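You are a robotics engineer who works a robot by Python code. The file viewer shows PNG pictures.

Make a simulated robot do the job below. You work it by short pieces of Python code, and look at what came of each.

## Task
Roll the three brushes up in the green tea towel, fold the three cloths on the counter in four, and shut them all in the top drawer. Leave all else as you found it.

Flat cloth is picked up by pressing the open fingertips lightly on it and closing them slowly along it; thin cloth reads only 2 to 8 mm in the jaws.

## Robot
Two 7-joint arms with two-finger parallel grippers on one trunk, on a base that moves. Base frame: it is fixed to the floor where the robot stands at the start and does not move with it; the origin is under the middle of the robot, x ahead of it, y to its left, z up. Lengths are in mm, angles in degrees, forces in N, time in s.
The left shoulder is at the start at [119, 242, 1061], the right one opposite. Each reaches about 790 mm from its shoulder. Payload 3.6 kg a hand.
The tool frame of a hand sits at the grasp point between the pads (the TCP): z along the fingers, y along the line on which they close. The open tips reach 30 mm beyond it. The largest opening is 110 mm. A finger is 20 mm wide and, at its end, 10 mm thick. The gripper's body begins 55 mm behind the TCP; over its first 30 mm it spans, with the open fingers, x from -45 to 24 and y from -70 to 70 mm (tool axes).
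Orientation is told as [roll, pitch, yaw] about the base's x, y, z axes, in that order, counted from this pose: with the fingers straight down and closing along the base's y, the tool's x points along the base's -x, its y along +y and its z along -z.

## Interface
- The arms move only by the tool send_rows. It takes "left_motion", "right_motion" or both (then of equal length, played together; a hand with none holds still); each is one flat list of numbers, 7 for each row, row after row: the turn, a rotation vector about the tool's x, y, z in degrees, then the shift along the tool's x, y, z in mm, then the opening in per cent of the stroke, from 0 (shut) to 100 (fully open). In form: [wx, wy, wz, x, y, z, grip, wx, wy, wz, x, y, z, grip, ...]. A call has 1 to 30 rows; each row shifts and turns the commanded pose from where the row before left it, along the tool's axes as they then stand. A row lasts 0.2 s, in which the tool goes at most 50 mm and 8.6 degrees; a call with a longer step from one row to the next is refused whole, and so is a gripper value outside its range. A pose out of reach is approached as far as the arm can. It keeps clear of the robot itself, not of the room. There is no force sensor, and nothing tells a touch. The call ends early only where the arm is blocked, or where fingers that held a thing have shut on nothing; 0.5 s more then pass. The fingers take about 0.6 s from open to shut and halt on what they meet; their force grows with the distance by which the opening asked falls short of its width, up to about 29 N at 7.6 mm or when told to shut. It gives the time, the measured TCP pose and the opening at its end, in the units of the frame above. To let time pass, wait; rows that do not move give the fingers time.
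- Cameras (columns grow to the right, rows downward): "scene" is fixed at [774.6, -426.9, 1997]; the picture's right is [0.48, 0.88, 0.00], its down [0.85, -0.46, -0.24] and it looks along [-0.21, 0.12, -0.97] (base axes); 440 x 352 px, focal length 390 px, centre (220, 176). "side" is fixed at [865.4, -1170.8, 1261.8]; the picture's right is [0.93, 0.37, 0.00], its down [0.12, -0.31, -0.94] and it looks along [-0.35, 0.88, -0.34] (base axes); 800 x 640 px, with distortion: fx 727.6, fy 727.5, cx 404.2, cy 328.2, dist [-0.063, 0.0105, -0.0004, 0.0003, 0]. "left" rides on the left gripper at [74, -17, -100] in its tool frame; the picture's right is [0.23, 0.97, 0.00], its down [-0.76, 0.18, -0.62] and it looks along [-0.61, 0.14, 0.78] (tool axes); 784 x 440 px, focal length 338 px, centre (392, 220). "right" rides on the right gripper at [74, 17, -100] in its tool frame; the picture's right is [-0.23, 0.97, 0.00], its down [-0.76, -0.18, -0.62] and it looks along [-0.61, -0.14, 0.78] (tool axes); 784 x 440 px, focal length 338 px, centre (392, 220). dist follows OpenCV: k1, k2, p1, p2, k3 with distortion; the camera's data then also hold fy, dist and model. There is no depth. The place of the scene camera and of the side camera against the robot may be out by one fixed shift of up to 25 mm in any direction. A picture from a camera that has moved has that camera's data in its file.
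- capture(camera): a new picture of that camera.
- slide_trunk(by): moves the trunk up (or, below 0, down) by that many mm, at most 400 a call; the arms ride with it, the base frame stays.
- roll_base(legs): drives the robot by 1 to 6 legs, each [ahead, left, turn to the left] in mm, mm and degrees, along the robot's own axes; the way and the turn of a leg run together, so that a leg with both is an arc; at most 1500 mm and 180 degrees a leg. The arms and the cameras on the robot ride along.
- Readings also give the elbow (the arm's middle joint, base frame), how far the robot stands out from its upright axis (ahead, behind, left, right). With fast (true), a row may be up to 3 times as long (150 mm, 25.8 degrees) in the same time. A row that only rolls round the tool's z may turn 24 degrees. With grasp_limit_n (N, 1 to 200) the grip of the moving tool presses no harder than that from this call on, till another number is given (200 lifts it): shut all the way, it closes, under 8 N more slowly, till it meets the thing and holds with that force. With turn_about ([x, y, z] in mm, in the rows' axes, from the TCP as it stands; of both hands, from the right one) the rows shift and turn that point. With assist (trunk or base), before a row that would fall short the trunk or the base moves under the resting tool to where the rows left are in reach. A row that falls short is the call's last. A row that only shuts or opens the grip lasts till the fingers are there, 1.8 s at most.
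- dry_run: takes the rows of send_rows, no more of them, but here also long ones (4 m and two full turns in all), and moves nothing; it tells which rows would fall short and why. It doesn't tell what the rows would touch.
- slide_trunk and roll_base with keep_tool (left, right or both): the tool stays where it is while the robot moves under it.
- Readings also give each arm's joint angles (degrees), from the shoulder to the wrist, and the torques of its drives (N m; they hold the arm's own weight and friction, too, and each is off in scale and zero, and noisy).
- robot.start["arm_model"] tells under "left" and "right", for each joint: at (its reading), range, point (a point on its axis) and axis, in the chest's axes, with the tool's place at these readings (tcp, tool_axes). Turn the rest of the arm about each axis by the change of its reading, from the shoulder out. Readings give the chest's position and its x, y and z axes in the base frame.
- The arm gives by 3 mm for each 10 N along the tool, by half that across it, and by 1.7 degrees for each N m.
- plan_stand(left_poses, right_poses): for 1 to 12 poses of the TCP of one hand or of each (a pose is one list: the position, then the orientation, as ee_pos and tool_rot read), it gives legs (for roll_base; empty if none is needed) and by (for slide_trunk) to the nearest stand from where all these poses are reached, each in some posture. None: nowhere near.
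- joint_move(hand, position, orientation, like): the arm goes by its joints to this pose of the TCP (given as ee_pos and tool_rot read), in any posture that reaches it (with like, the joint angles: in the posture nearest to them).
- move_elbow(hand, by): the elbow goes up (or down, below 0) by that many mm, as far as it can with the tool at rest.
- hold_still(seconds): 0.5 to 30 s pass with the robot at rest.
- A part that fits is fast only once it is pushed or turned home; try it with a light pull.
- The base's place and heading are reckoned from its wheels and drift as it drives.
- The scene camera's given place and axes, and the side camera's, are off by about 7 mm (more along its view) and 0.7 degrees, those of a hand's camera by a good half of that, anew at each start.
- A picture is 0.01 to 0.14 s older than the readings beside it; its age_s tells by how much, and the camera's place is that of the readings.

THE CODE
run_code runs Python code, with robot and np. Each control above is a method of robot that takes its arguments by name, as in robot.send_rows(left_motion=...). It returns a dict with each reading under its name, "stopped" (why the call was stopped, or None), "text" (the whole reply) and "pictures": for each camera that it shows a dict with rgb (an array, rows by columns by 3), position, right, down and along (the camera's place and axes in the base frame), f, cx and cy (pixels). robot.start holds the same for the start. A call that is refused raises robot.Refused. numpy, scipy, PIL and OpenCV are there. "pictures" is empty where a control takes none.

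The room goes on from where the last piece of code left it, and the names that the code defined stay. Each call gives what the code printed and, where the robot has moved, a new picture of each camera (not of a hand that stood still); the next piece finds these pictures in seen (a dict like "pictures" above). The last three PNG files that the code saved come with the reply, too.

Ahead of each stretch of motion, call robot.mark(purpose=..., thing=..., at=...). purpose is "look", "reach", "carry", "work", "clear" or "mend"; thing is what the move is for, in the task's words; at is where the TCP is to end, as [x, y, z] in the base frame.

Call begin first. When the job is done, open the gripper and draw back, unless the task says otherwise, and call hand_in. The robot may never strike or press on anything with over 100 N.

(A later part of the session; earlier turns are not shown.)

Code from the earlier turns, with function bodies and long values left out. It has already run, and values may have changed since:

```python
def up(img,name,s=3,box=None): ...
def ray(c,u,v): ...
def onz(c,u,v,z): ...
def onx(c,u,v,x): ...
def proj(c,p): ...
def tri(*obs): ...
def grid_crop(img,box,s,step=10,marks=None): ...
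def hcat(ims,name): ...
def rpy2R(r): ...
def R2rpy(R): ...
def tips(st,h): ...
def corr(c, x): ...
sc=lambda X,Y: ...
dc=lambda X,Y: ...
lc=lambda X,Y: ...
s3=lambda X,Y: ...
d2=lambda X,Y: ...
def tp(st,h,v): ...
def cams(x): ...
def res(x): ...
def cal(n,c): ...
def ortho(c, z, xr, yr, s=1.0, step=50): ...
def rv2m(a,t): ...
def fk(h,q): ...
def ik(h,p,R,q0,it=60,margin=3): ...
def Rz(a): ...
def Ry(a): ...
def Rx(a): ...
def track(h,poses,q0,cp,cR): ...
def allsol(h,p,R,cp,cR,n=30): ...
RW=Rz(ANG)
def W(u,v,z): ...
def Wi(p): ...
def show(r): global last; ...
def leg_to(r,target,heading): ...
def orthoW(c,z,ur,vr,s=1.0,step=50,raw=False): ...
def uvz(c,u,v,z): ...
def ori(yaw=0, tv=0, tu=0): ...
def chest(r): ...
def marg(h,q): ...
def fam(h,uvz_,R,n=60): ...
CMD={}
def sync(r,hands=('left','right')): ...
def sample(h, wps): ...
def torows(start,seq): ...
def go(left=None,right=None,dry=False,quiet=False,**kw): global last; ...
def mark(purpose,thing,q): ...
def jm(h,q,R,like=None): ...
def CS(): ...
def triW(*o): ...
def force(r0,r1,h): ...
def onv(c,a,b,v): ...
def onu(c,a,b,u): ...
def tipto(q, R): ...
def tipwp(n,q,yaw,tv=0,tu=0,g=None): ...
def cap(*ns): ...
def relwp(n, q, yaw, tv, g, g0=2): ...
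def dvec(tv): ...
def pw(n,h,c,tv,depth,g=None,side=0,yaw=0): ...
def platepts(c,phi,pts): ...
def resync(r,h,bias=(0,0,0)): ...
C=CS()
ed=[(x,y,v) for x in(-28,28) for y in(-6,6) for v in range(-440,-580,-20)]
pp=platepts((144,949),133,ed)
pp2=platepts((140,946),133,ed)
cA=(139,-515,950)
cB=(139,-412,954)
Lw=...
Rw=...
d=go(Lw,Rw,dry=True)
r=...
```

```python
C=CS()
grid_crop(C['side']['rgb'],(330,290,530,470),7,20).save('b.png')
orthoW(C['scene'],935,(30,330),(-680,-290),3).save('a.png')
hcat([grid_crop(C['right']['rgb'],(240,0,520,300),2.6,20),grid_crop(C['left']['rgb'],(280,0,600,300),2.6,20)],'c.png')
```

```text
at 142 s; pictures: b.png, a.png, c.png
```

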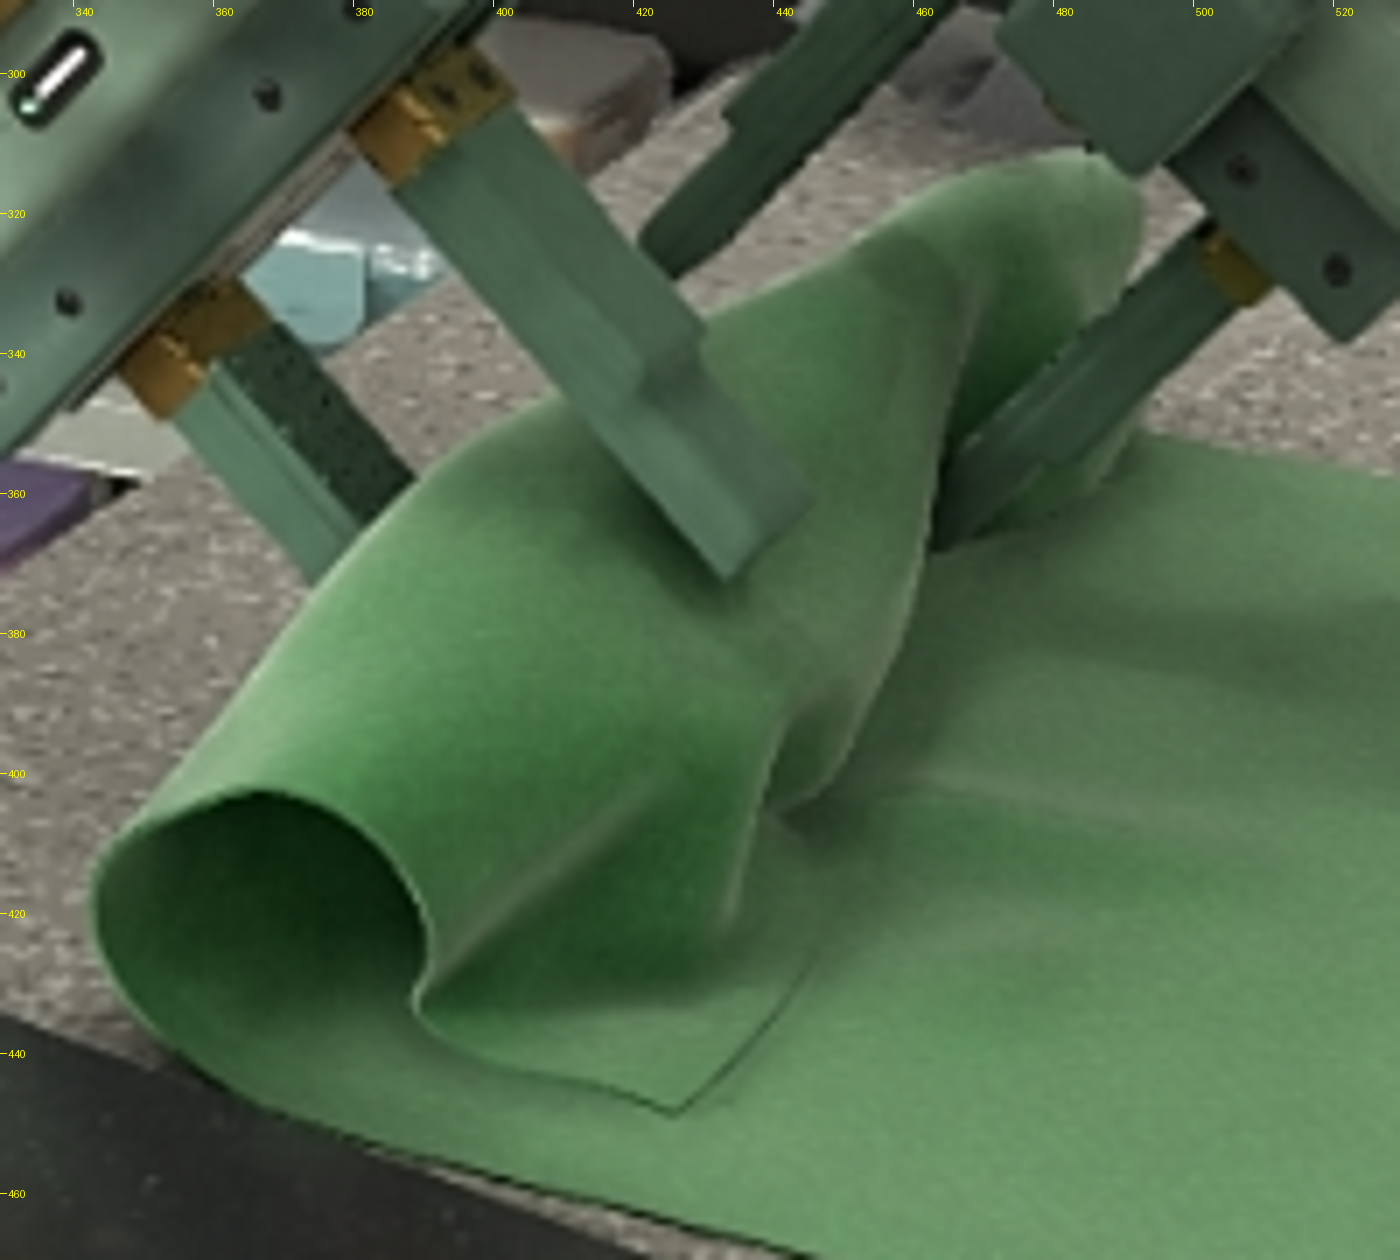

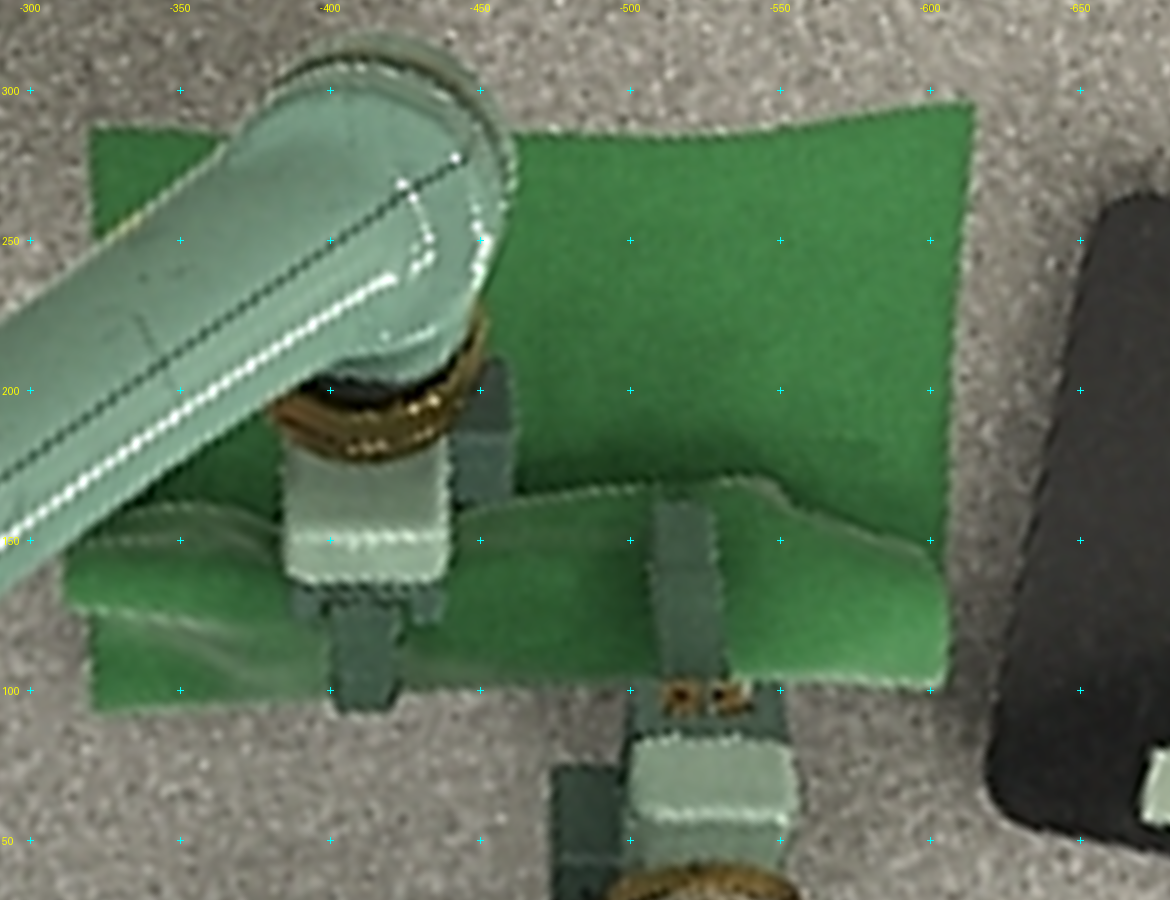

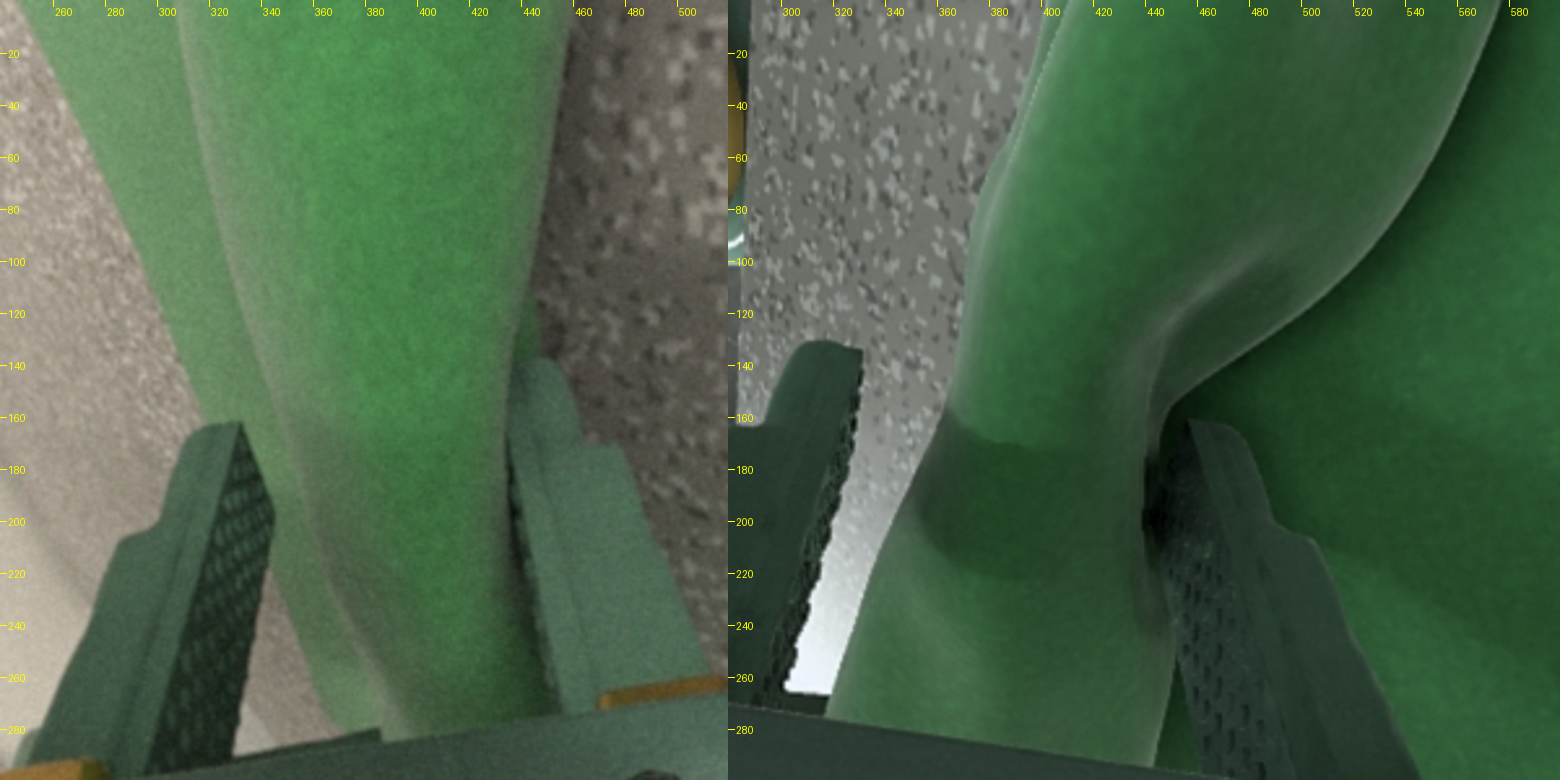

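```python
def lowwp(n,h,q,tv,g):
    # q: tip of the pad of the lower finger (the front one for tv>0, the rear one for tv<=0)
    s=-g/2 if tv>0 else g/2
    return pw(n,h,q,tv,0,g,side=s)
mark('mend','green tea towel',(146,-515,944))
Lw=[lowwp(3,'left',(154,-412,920),38,78),lowwp(3,'left',(178,-410,928),28,80),lowwp(3,'left',(190,-392,975),14,76),pw(4,'left',(150,-375,1008),-8,0,66),pw(5,'left',(125,-385,1000),-28,0,60)]
Rw=[(3,None,None,40),lowwp(4,'right',(122,-515,921),-40,62),lowwp(4,'right',(108,-515,917),-20,80),lowwp(4,'right',(102,-515,918),0,84)]
d=go(Lw,Rw,dry=True)
if 'every row is in reach' in d['text']: r=go(Lw,Rw)
C=cap('side','scene');hcat([grid_crop(C['side']['rgb'],(330,300,530,470),5,20),orthoW(C['scene'],925,(30,330),(-640,-290),2)],'b.png')
```

```text
left rows 18 max turn 5.5 max step 17.2
right rows 18 max turn 5.0 max step 4.3
every row is in reach
t 145.8 stopped None
left uvz [ 110.6 -385.2 1027.2] rot [ 28.1   0.  -94.1] grip 61.3 q [  91.1   33.2  -93.9  134.8   93.1 -115.4   49.8] tq [10.81, 0.95, 6.39, -0.23, -0.4, -0.24, -0.23]
right uvz [ 144.4 -514.8  948.4] rot [ 0.  -0.1 85.8] grip 83.2 q [  75.    17.3  -82.1   98.8  108.6 -115.4   27.7] tq [13.71, 0.01, 6.49, 2.99, -0.02, 0.06, 0.03]
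left lag [-0.4 -0.2  0.7] 0.2
right lag [0.4 0.2 0.4] 0.1
at 146 s; pictures: scene, right, left, side, b.png
```

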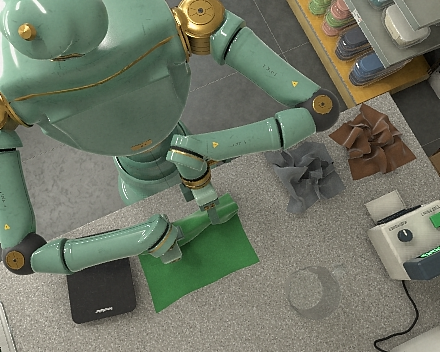

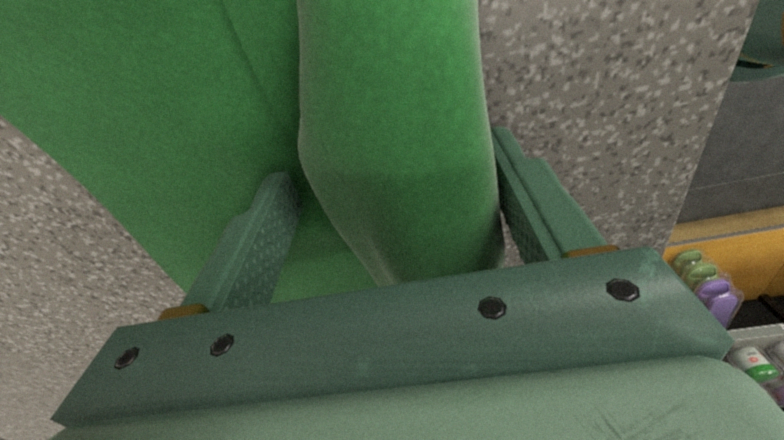

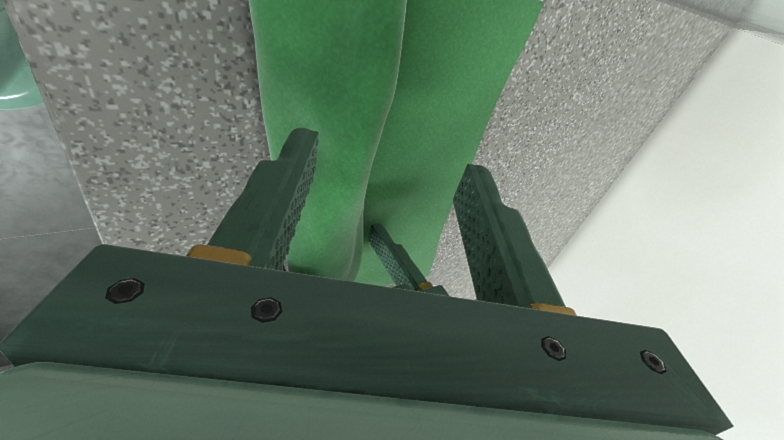

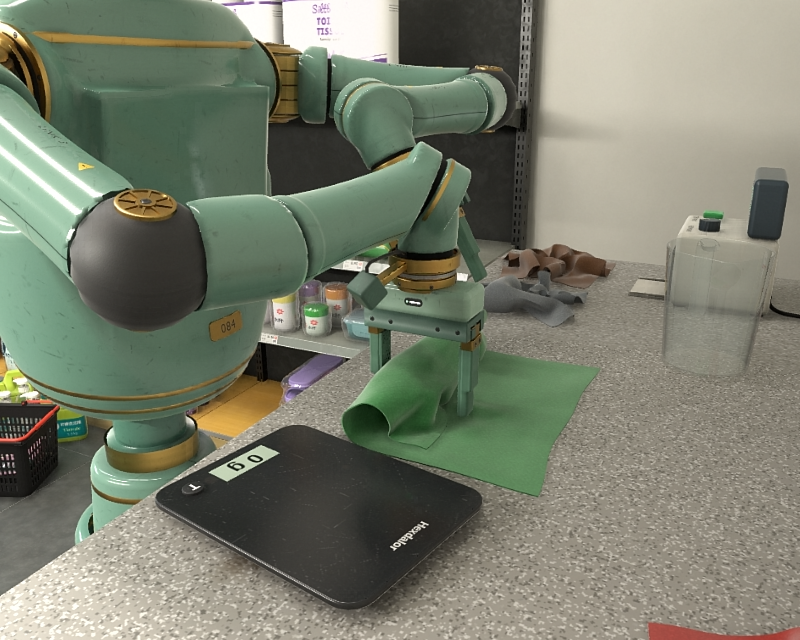

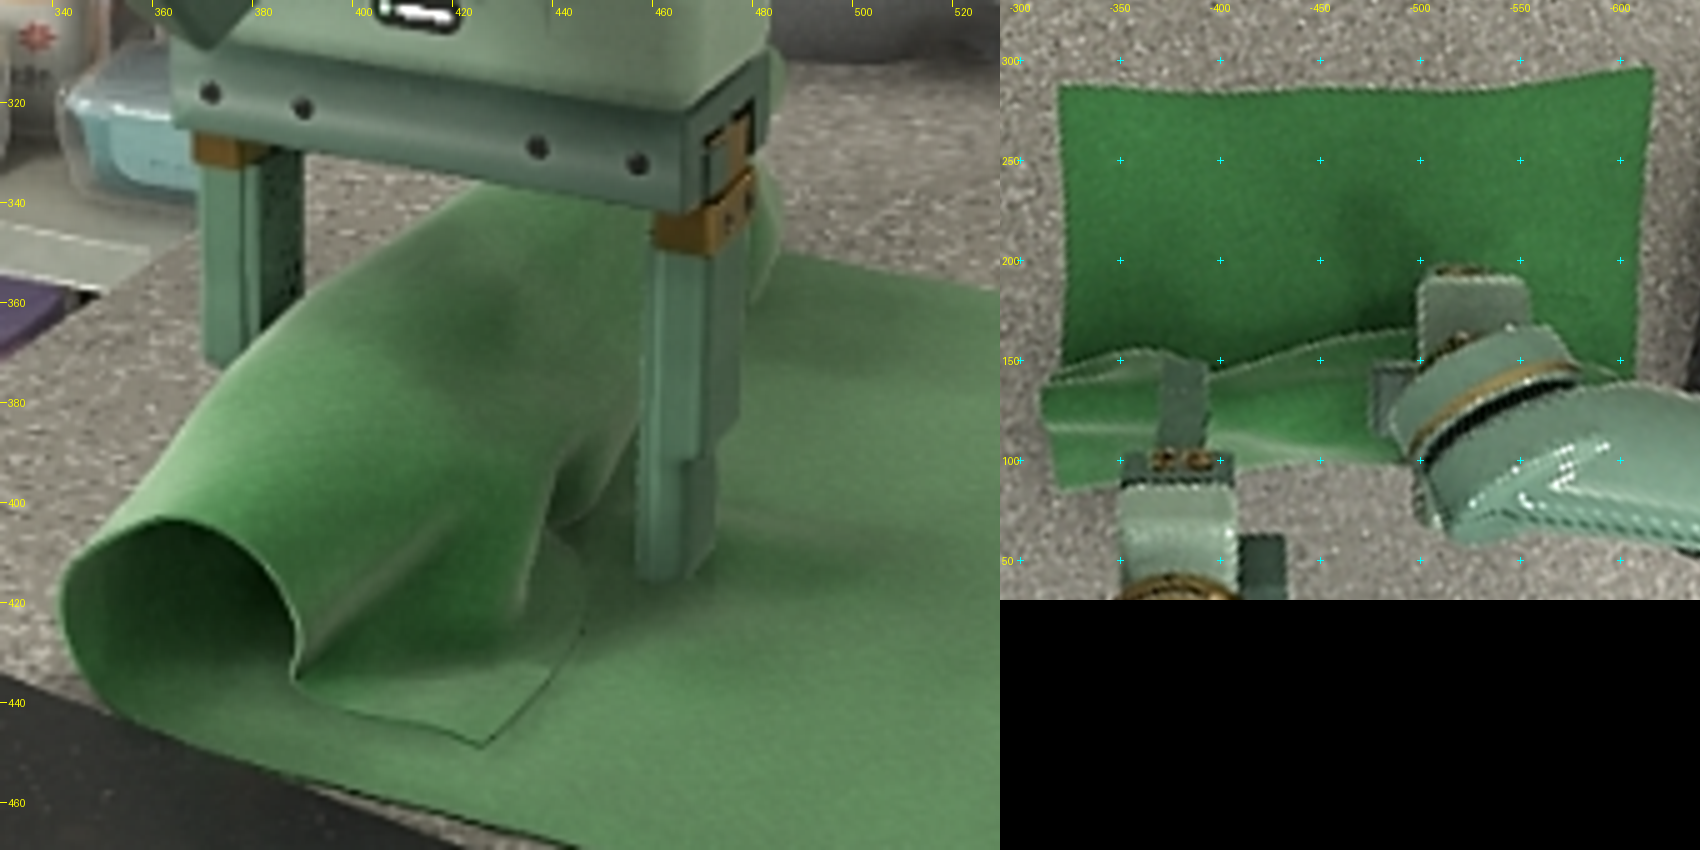

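```python
mark('work','green tea towel',(134,-515,943))
r=go(None,[pw(2,'right',(141,-515,912.5),0,0,80),pw(6,'right',(133,-515,912.5),0,0,20),(4,None,None,0)],grasp_limit_n=14)
C=cap('side','left');
im=C['side']['rgb'].astype(float);im=(255*np.clip(im/110,0,1)**0.7).astype(np.uint8)
hcat([grid_crop(C['side']['rgb'],(330,300,530,470),5,20),grid_crop(im,(340,380,420,460),8,20)],'b.png')
```

```text
t 149.6 stopped None
left uvz [ 110.5 -384.5 1026.5] rot [ 27.9   0.  -94.1] grip 61.3 q [  91.    33.3  -93.9  134.8   93.1 -115.3   49.7] tq [11.12, 0.35, 6.08, 0.04, -0.44, -0.31, -0.17]
right uvz [ 133.3 -515.2  942.1] rot [ 0.  -0.1 85.6] grip 25.4 q [  74.3   17.9  -83.1  101.   107.6 -114.7   29.3] tq [13.14, 0.05, 6.15, 2.53, 0.08, -0.07, 0.03]
right lag [ 0.3 -0.2 -0.4] 0.2
at 150 s; pictures: scene, right, side, b.png
```

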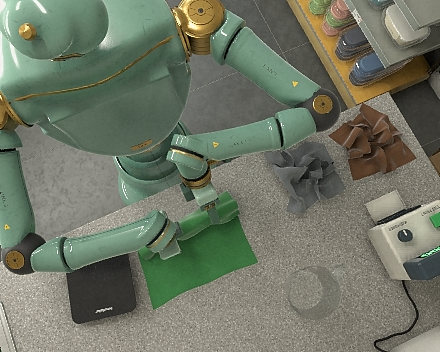

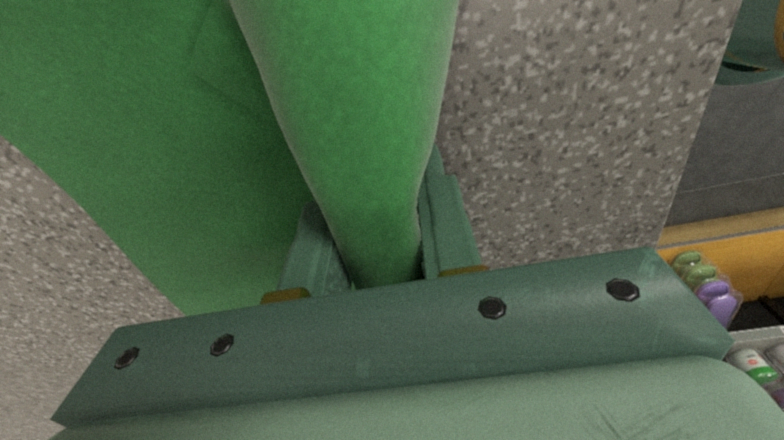

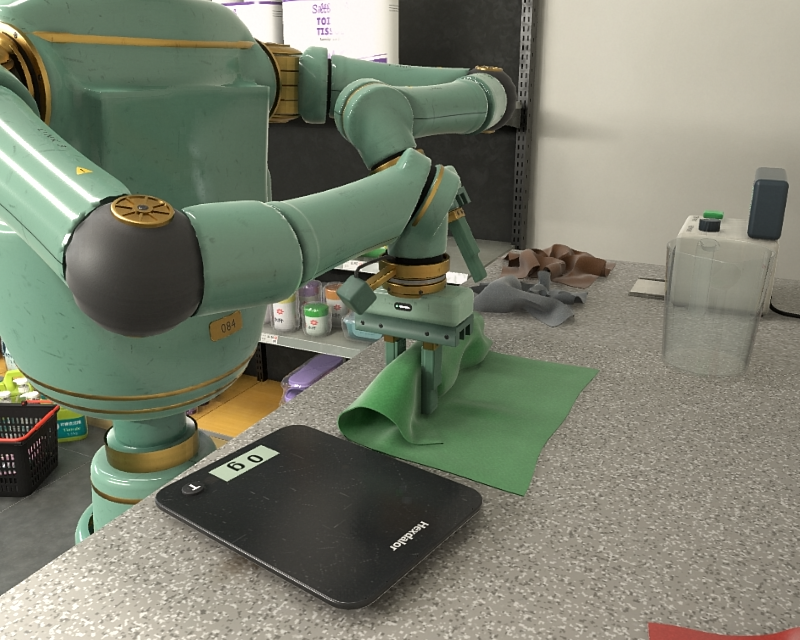

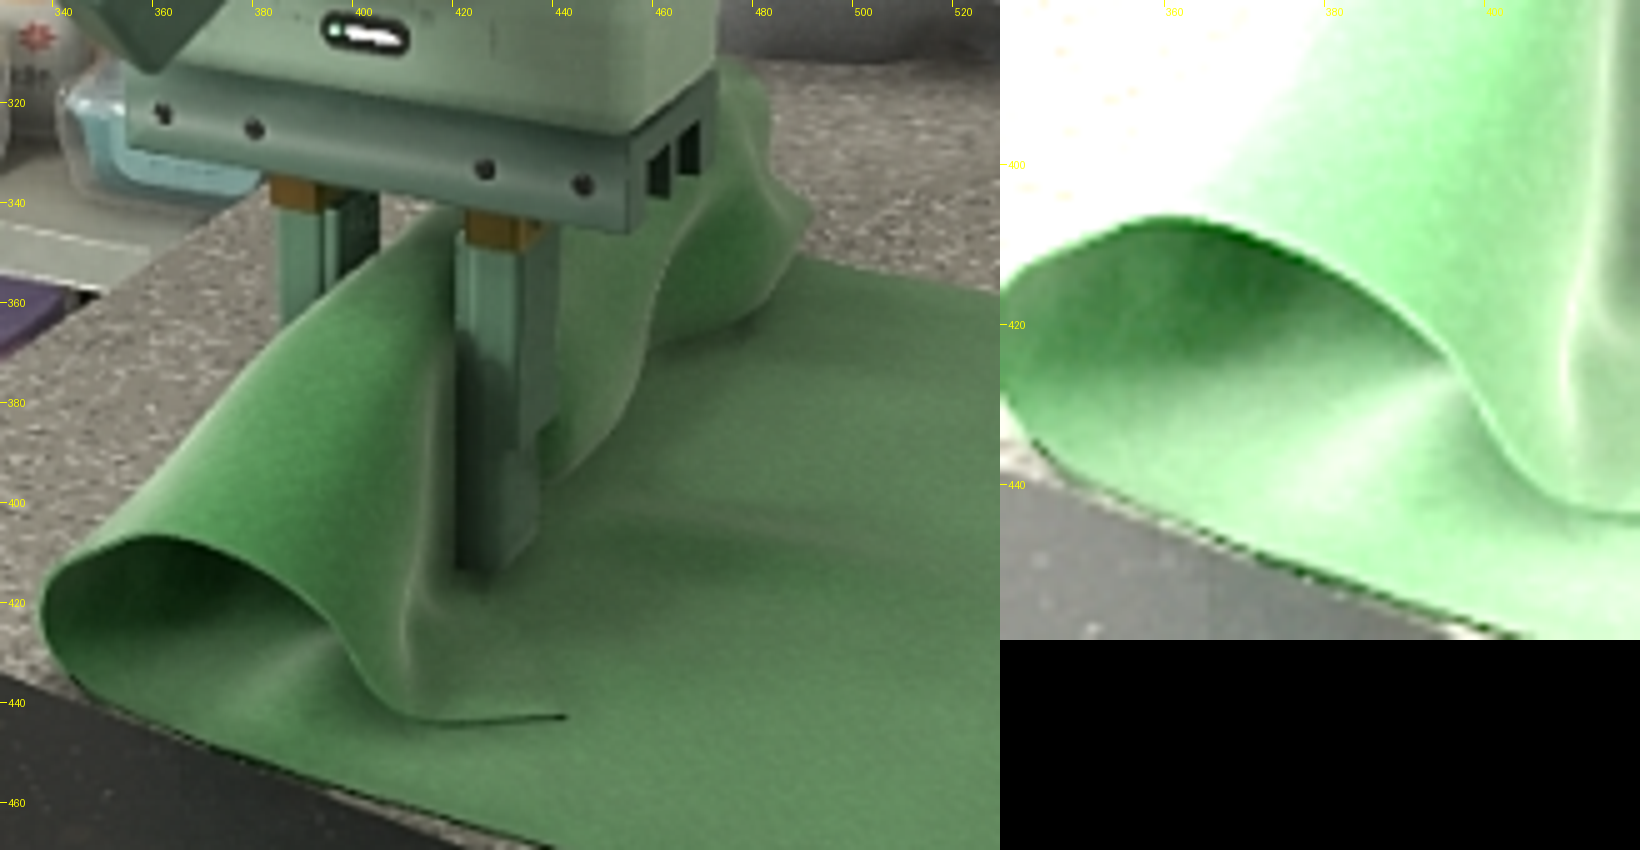

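```python
mark('work','green tea towel',(143,-515,956))
Rw=[pw(2,'right',(135,-515,946),8,28,0),pw(3,'right',(139,-515,952),27,28,0),pw(3,'right',(142,-515,955),42,28,0)]
d=go(None,Rw,dry=True)
if 'every row is in reach' in d['text']: r=go(None,Rw,grasp_limit_n=20)
C=cap('left','side')
ed=[(x,y,v) for x in(-30,30) for y in(-12,12) for v in range(-360,-520,-20)]
pp=platepts((140,953),132,ed)
hcat([grid_crop(C['left']['rgb'],(260,0,520,300),2.6,20,marks=proj(C['left'],pp)),grid_crop(C['side']['rgb'],(320,300,540,460),4,20,marks=proj(C['side'],pp))],'b.png')
```

```text
right rows 8 max turn 6.3 max step 3.4
every row is in reach
t 151.6 stopped None
left uvz [ 110.7 -384.5 1026.5] rot [ 27.9   0.  -94.1] grip 61.3 q [  91.    33.3  -93.9  134.8   93.2 -115.3   49.7] tq [10.78, 0.87, 6.41, -0.2, -0.45, -0.25, -0.15]
right uvz [ 143.5 -513.9  956.5] rot [42.  -0.3 85.9] grip 25.1 q [  80.2    4.8  -88.9   57.2  161.2 -135.1   15.8] tq [16.56, -0.68, 5.45, 2.08, 0.68, 0.3, 0.05]
right lag [0.1 1.1 0. ] 0.3
at 152 s; pictures: scene, right, side, b.png
```

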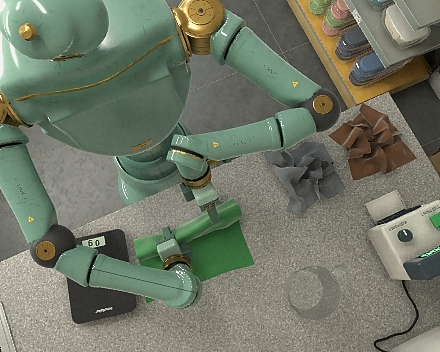

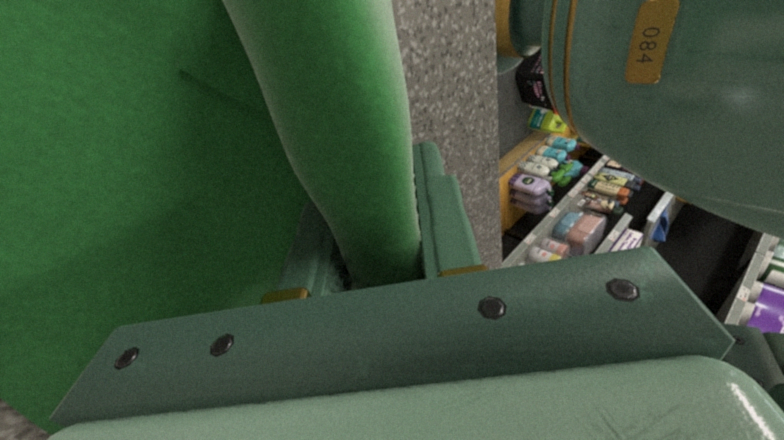

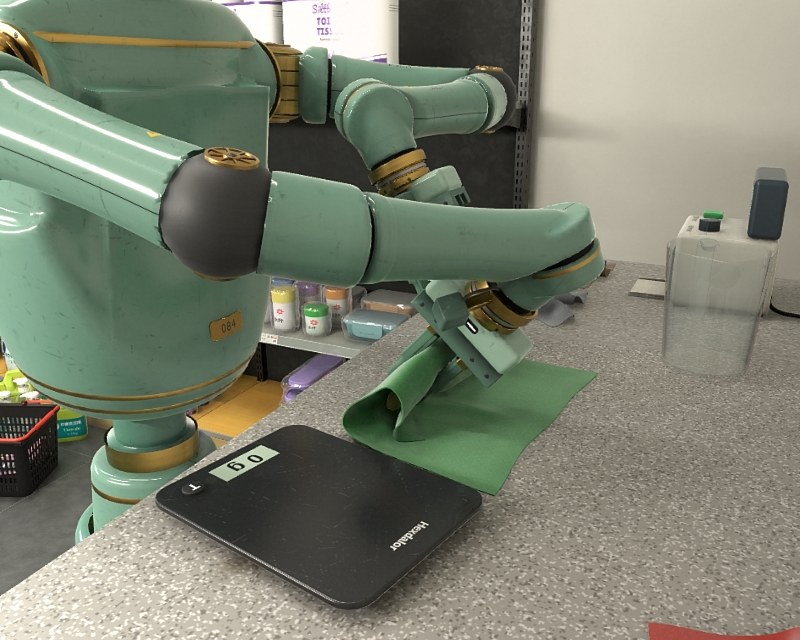

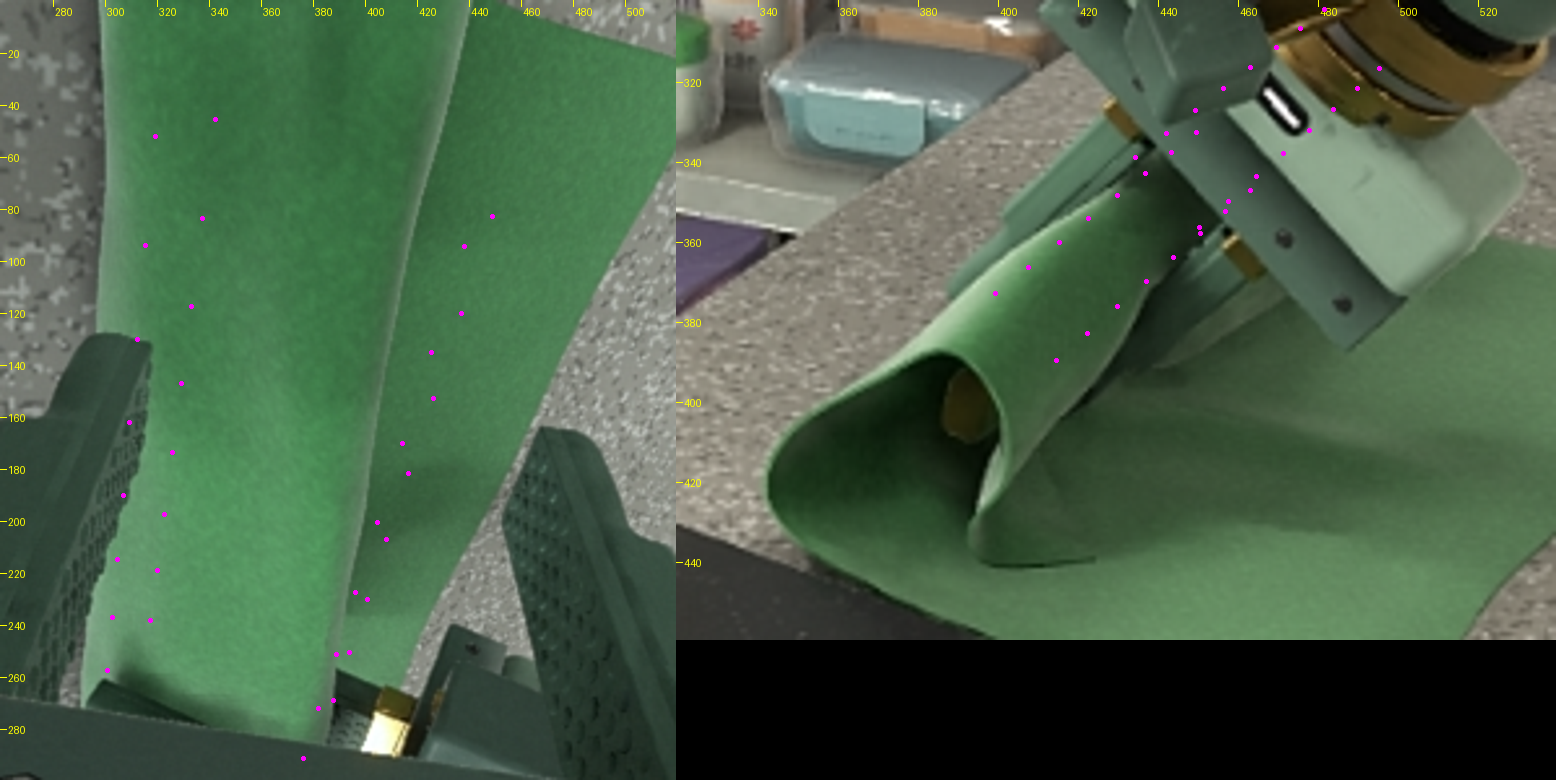

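```python
print(onu(C['side'],392,402,150),onu(C['side'],392,402,140))
cB=(136,-414,955)
mark('work','green tea towel',(126,-414,965))
Lw=[pw(5,'left',cB,-45,-28,84,side=4),pw(4,'left',cB,-47,16,82,side=3),pw(5,'left',cB,-47,16,40,side=0),(4,None,None,0)]
Rw=[pw(4,'right',(141,-515,960),42,28,0)]
d=go(Lw,Rw,dry=True)
if 'every row is in reach' in d['text']: r=go(Lw,Rw,grasp_limit_n=16)
```

```text
[ 150.  -594.9  952.8] [ 140.  -575.3  942.5]
left rows 18 max turn 3.4 max step 13.5
right rows 18 max turn 0.0 max step 1.6
every row is in reach
t 158.0 stopped None
left uvz [ 126.1 -413.4  964.4] rot [ 46.7   0.  -94.1] grip 37.3 q [  81.8   24.5 -108.3  130.5   62.3 -121.5   62.6] tq [10.83, 0.11, 5.69, 2.0, -0.8, -0.68, -0.16]
right uvz [ 143.1 -515.2  961.1] rot [41.8 -0.2 85.6] grip 25.7 q [  80.6    5.4  -88.9   58.2  161.4 -134.8   16.4] tq [15.85, -0.57, 5.49, 1.7, 0.7, 0.38, 0.13]
left lag [ 0.3  0.6 -0.1] 0.3
right lag [ 0.8 -0.2 -0.4] 0.3
at 158 s; pictures: scene, right, left, side
```

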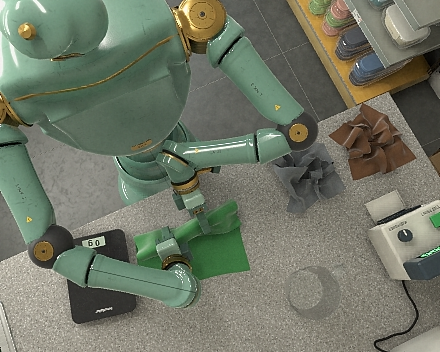

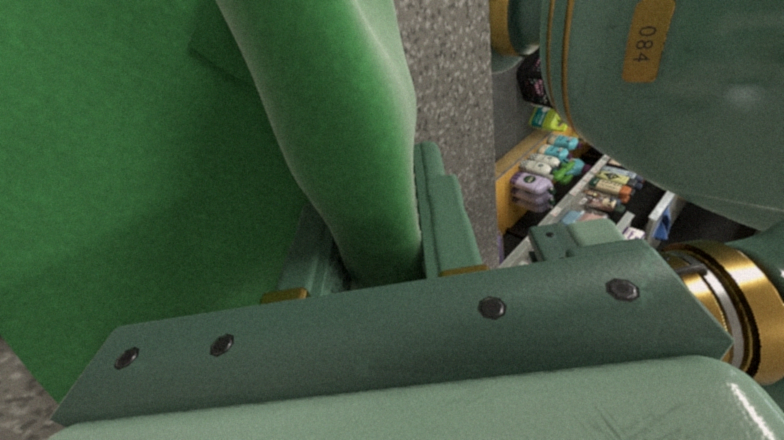

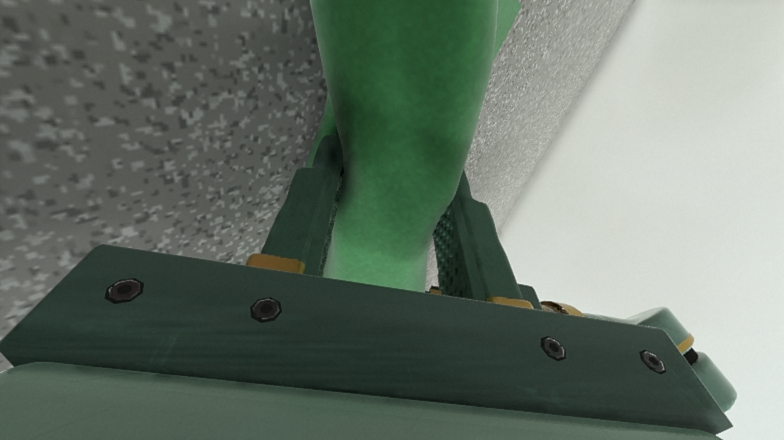

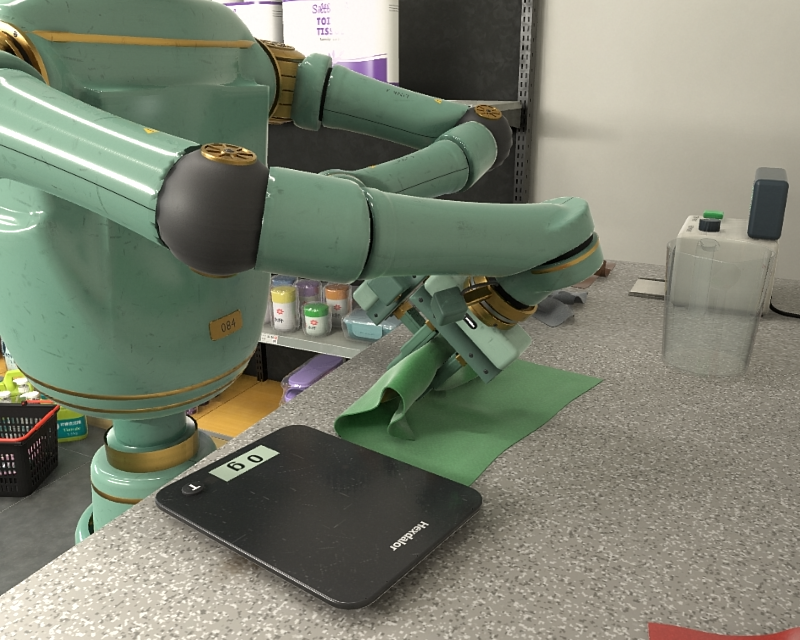

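```python
cA=(141,-515,960)
mark('work','green tea towel',(150,-414,962))
Rw=[(2,None,None,46),pw(2,'right',cA,41,26,72,side=-6),pw(3,'right',(143,-516,955),32,0,80),pw(3,'right',(156,-530,994),16,0,80),pw(3,'right',(150,-552,1012),-2,0,80),pw(7,'right',(128,-548,1005),-30,0,82)]
Lw=[(9,None,None,0)]+[pw(n,'left',(u,-414,z),t,16,0) for n,u,z,t in((2,137,954,-37),(3,138,950,-14),(3,139,949,10),(4,139,953,42))]
d=go(Lw,Rw,dry=True)
if 'every row is in reach' in d['text']: r=go(Lw,Rw,grasp_limit_n=16)
C=cap('right','side','scene')
hcat([orthoW(C['scene'],925,(30,330),(-680,-280),2),grid_crop(C['side']['rgb'],(320,300,540,480),4,20)],'b.png')
```

```text
left rows 21 max turn 8.0 max step 2.4
right rows 21 max turn 6.0 max step 17.0
every row is in reach
t 163.1 stopped None
left uvz [ 148.3 -414.   963.8] rot [-42.1  -0.1 -94.2] grip 20.0 q [  83.8   11.8  -94.3   62.8  163.9 -132.1   11.6] tq [16.05, -0.42, 5.83, 0.58, 0.52, 0.22, -0.14]
right uvz [ 114.  -547.4 1030.6] rot [-29.9   0.1  85.8] grip 79.9 q [  86.6   24.8  -89.7  130.6   95.5 -124.7   55.7] tq [11.37, 0.5, 6.36, 0.76, -0.43, -0.22, -0.07]
left lag [-0.1  0.   0.4] 0.2
right lag [ 1.   0.6 -0.4] 0.2
at 163 s; pictures: scene, right, left, side, b.png
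```

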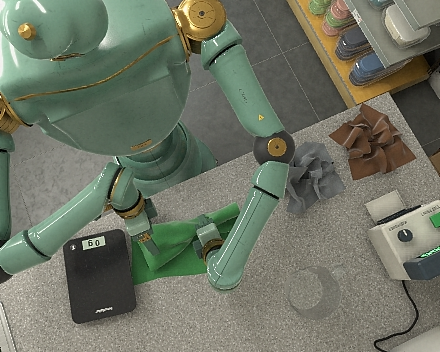

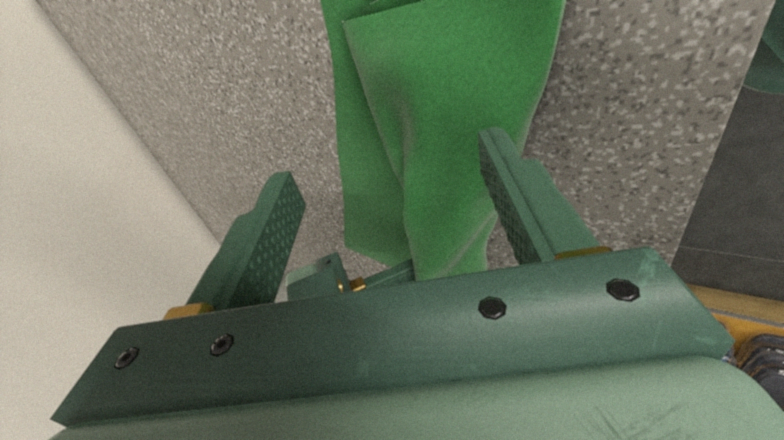

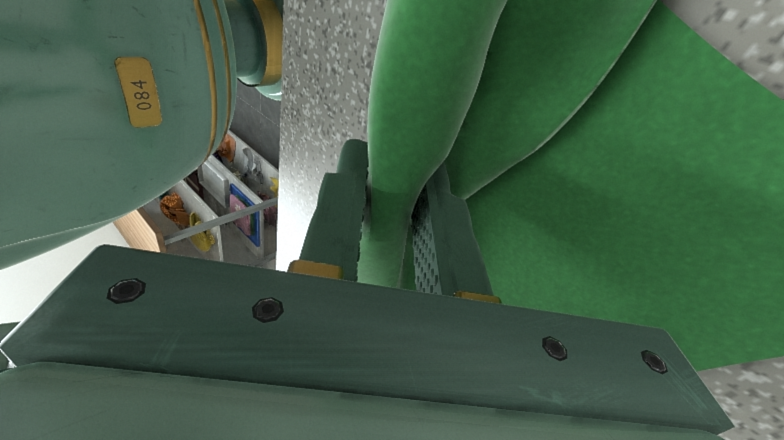

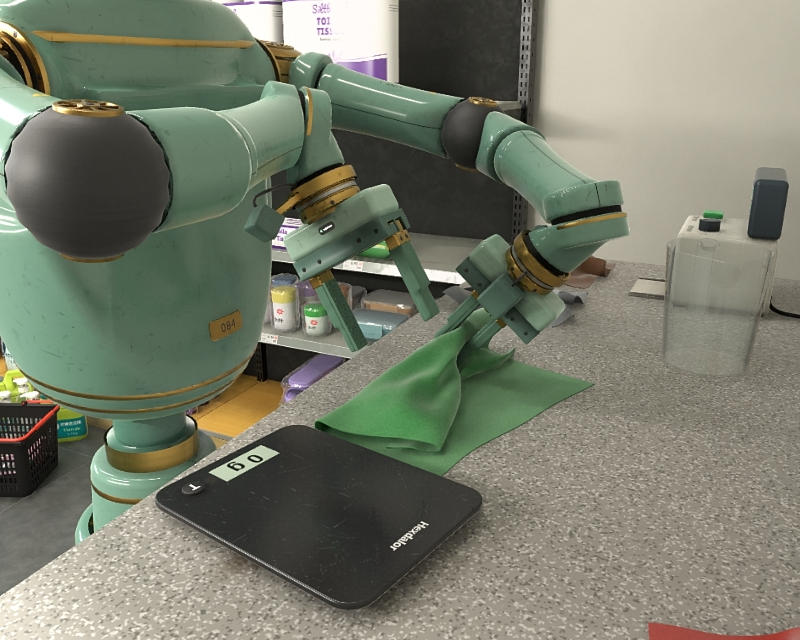

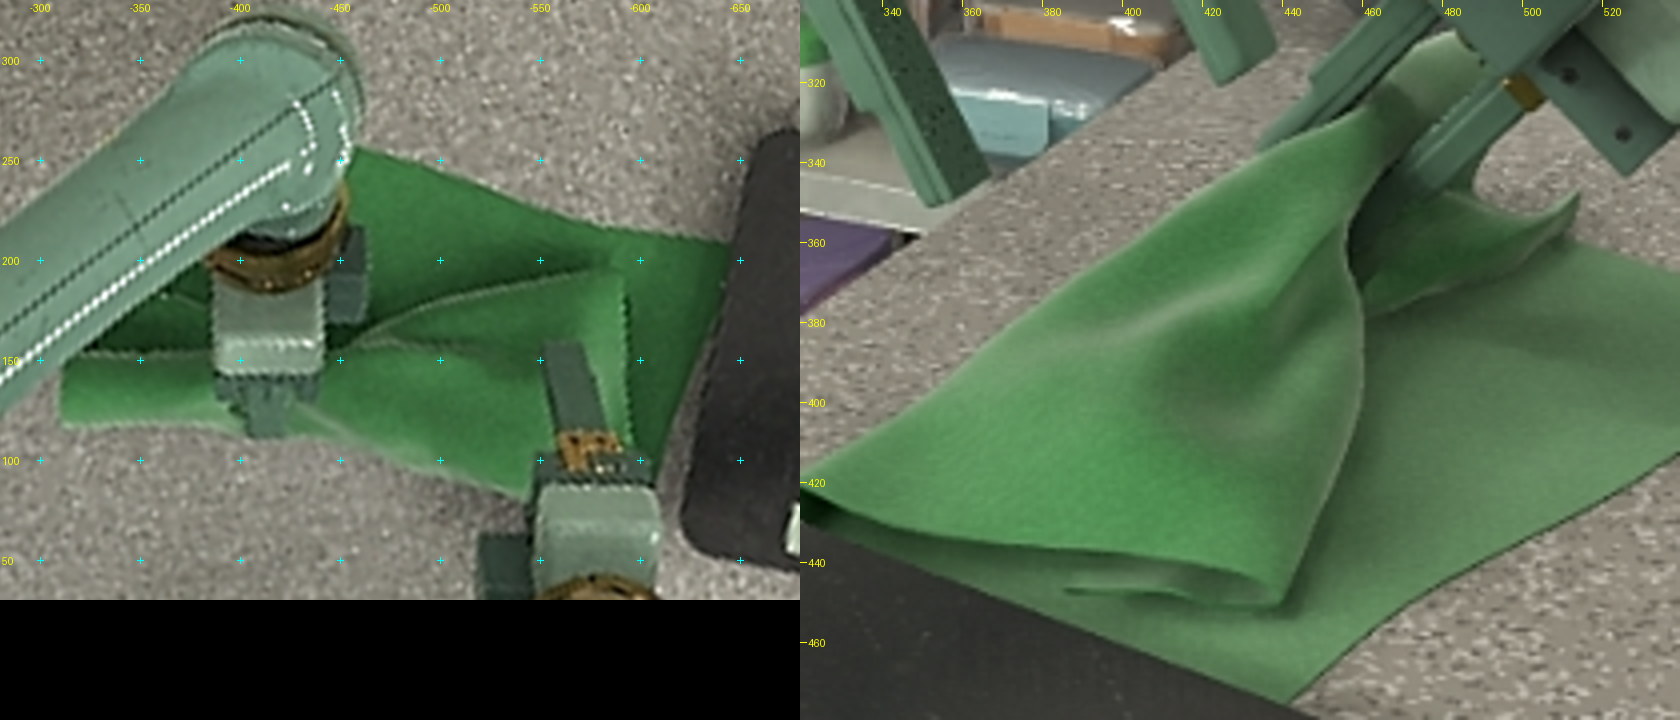

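```python
mark('mend','green tea towel',(135,-414,948))
Lw=[pw(3,'left',(131,-414,930),28,0,0),pw(4,'left',(133,-414,917),0,0,0),(2,None,None,44),pw(4,'left',(135,-400,985),0,0,48),pw(4,'left',(150,-345,1020),0,0,48)]
Rw=[(6,None,None,70),pw(11,'right',(150,-600,1020),0,0,48)]
d=go(Lw,Rw,dry=True)
if 'every row is in reach' in d['text']: r=go(Lw,Rw,grasp_limit_n=200)
C=cap('left','right','side','scene')
hcat([orthoW(C['scene'],912,(30,330),(-680,-280),2),grid_crop(C['side']['rgb'],(300,310,610,480),3,20)],'b.png')
hcat([orthoW(C['left'],912,(30,330),(-540,-280),3),orthoW(C['right'],915,(30,330),(-680,-420),3)],'a.png')
```

```text
left rows 17 max turn 7.0 max step 21.4
right rows 17 max turn 2.7 max step 8.2
every row is in reach
t 167.8 stopped None
left uvz [ 150.1 -344.7 1050.2] rot [  0.1   0.1 -94.3] grip 47.5 q [  92.8   37.5  -85.   111.5  126.7 -115.    21.8] tq [13.32, -0.31, 7.09, -0.45, 0.03, -0.03, -0.14]
right uvz [ 150.4 -599.3 1050.2] rot [ 0.1 -0.1 85.7] grip 47.0 q [  89.3   32.4  -80.8  109.3  127.4 -119.9   27.1] tq [13.36, 0.35, 7.05, 0.37, -0.02, 0.06, -0.02]
left lag [0.1 0.3 0.2] 0.1
right lag [0.4 0.7 0.2] 0.1
at 168 s; pictures: scene, right, left, side, b.png, a.png
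```

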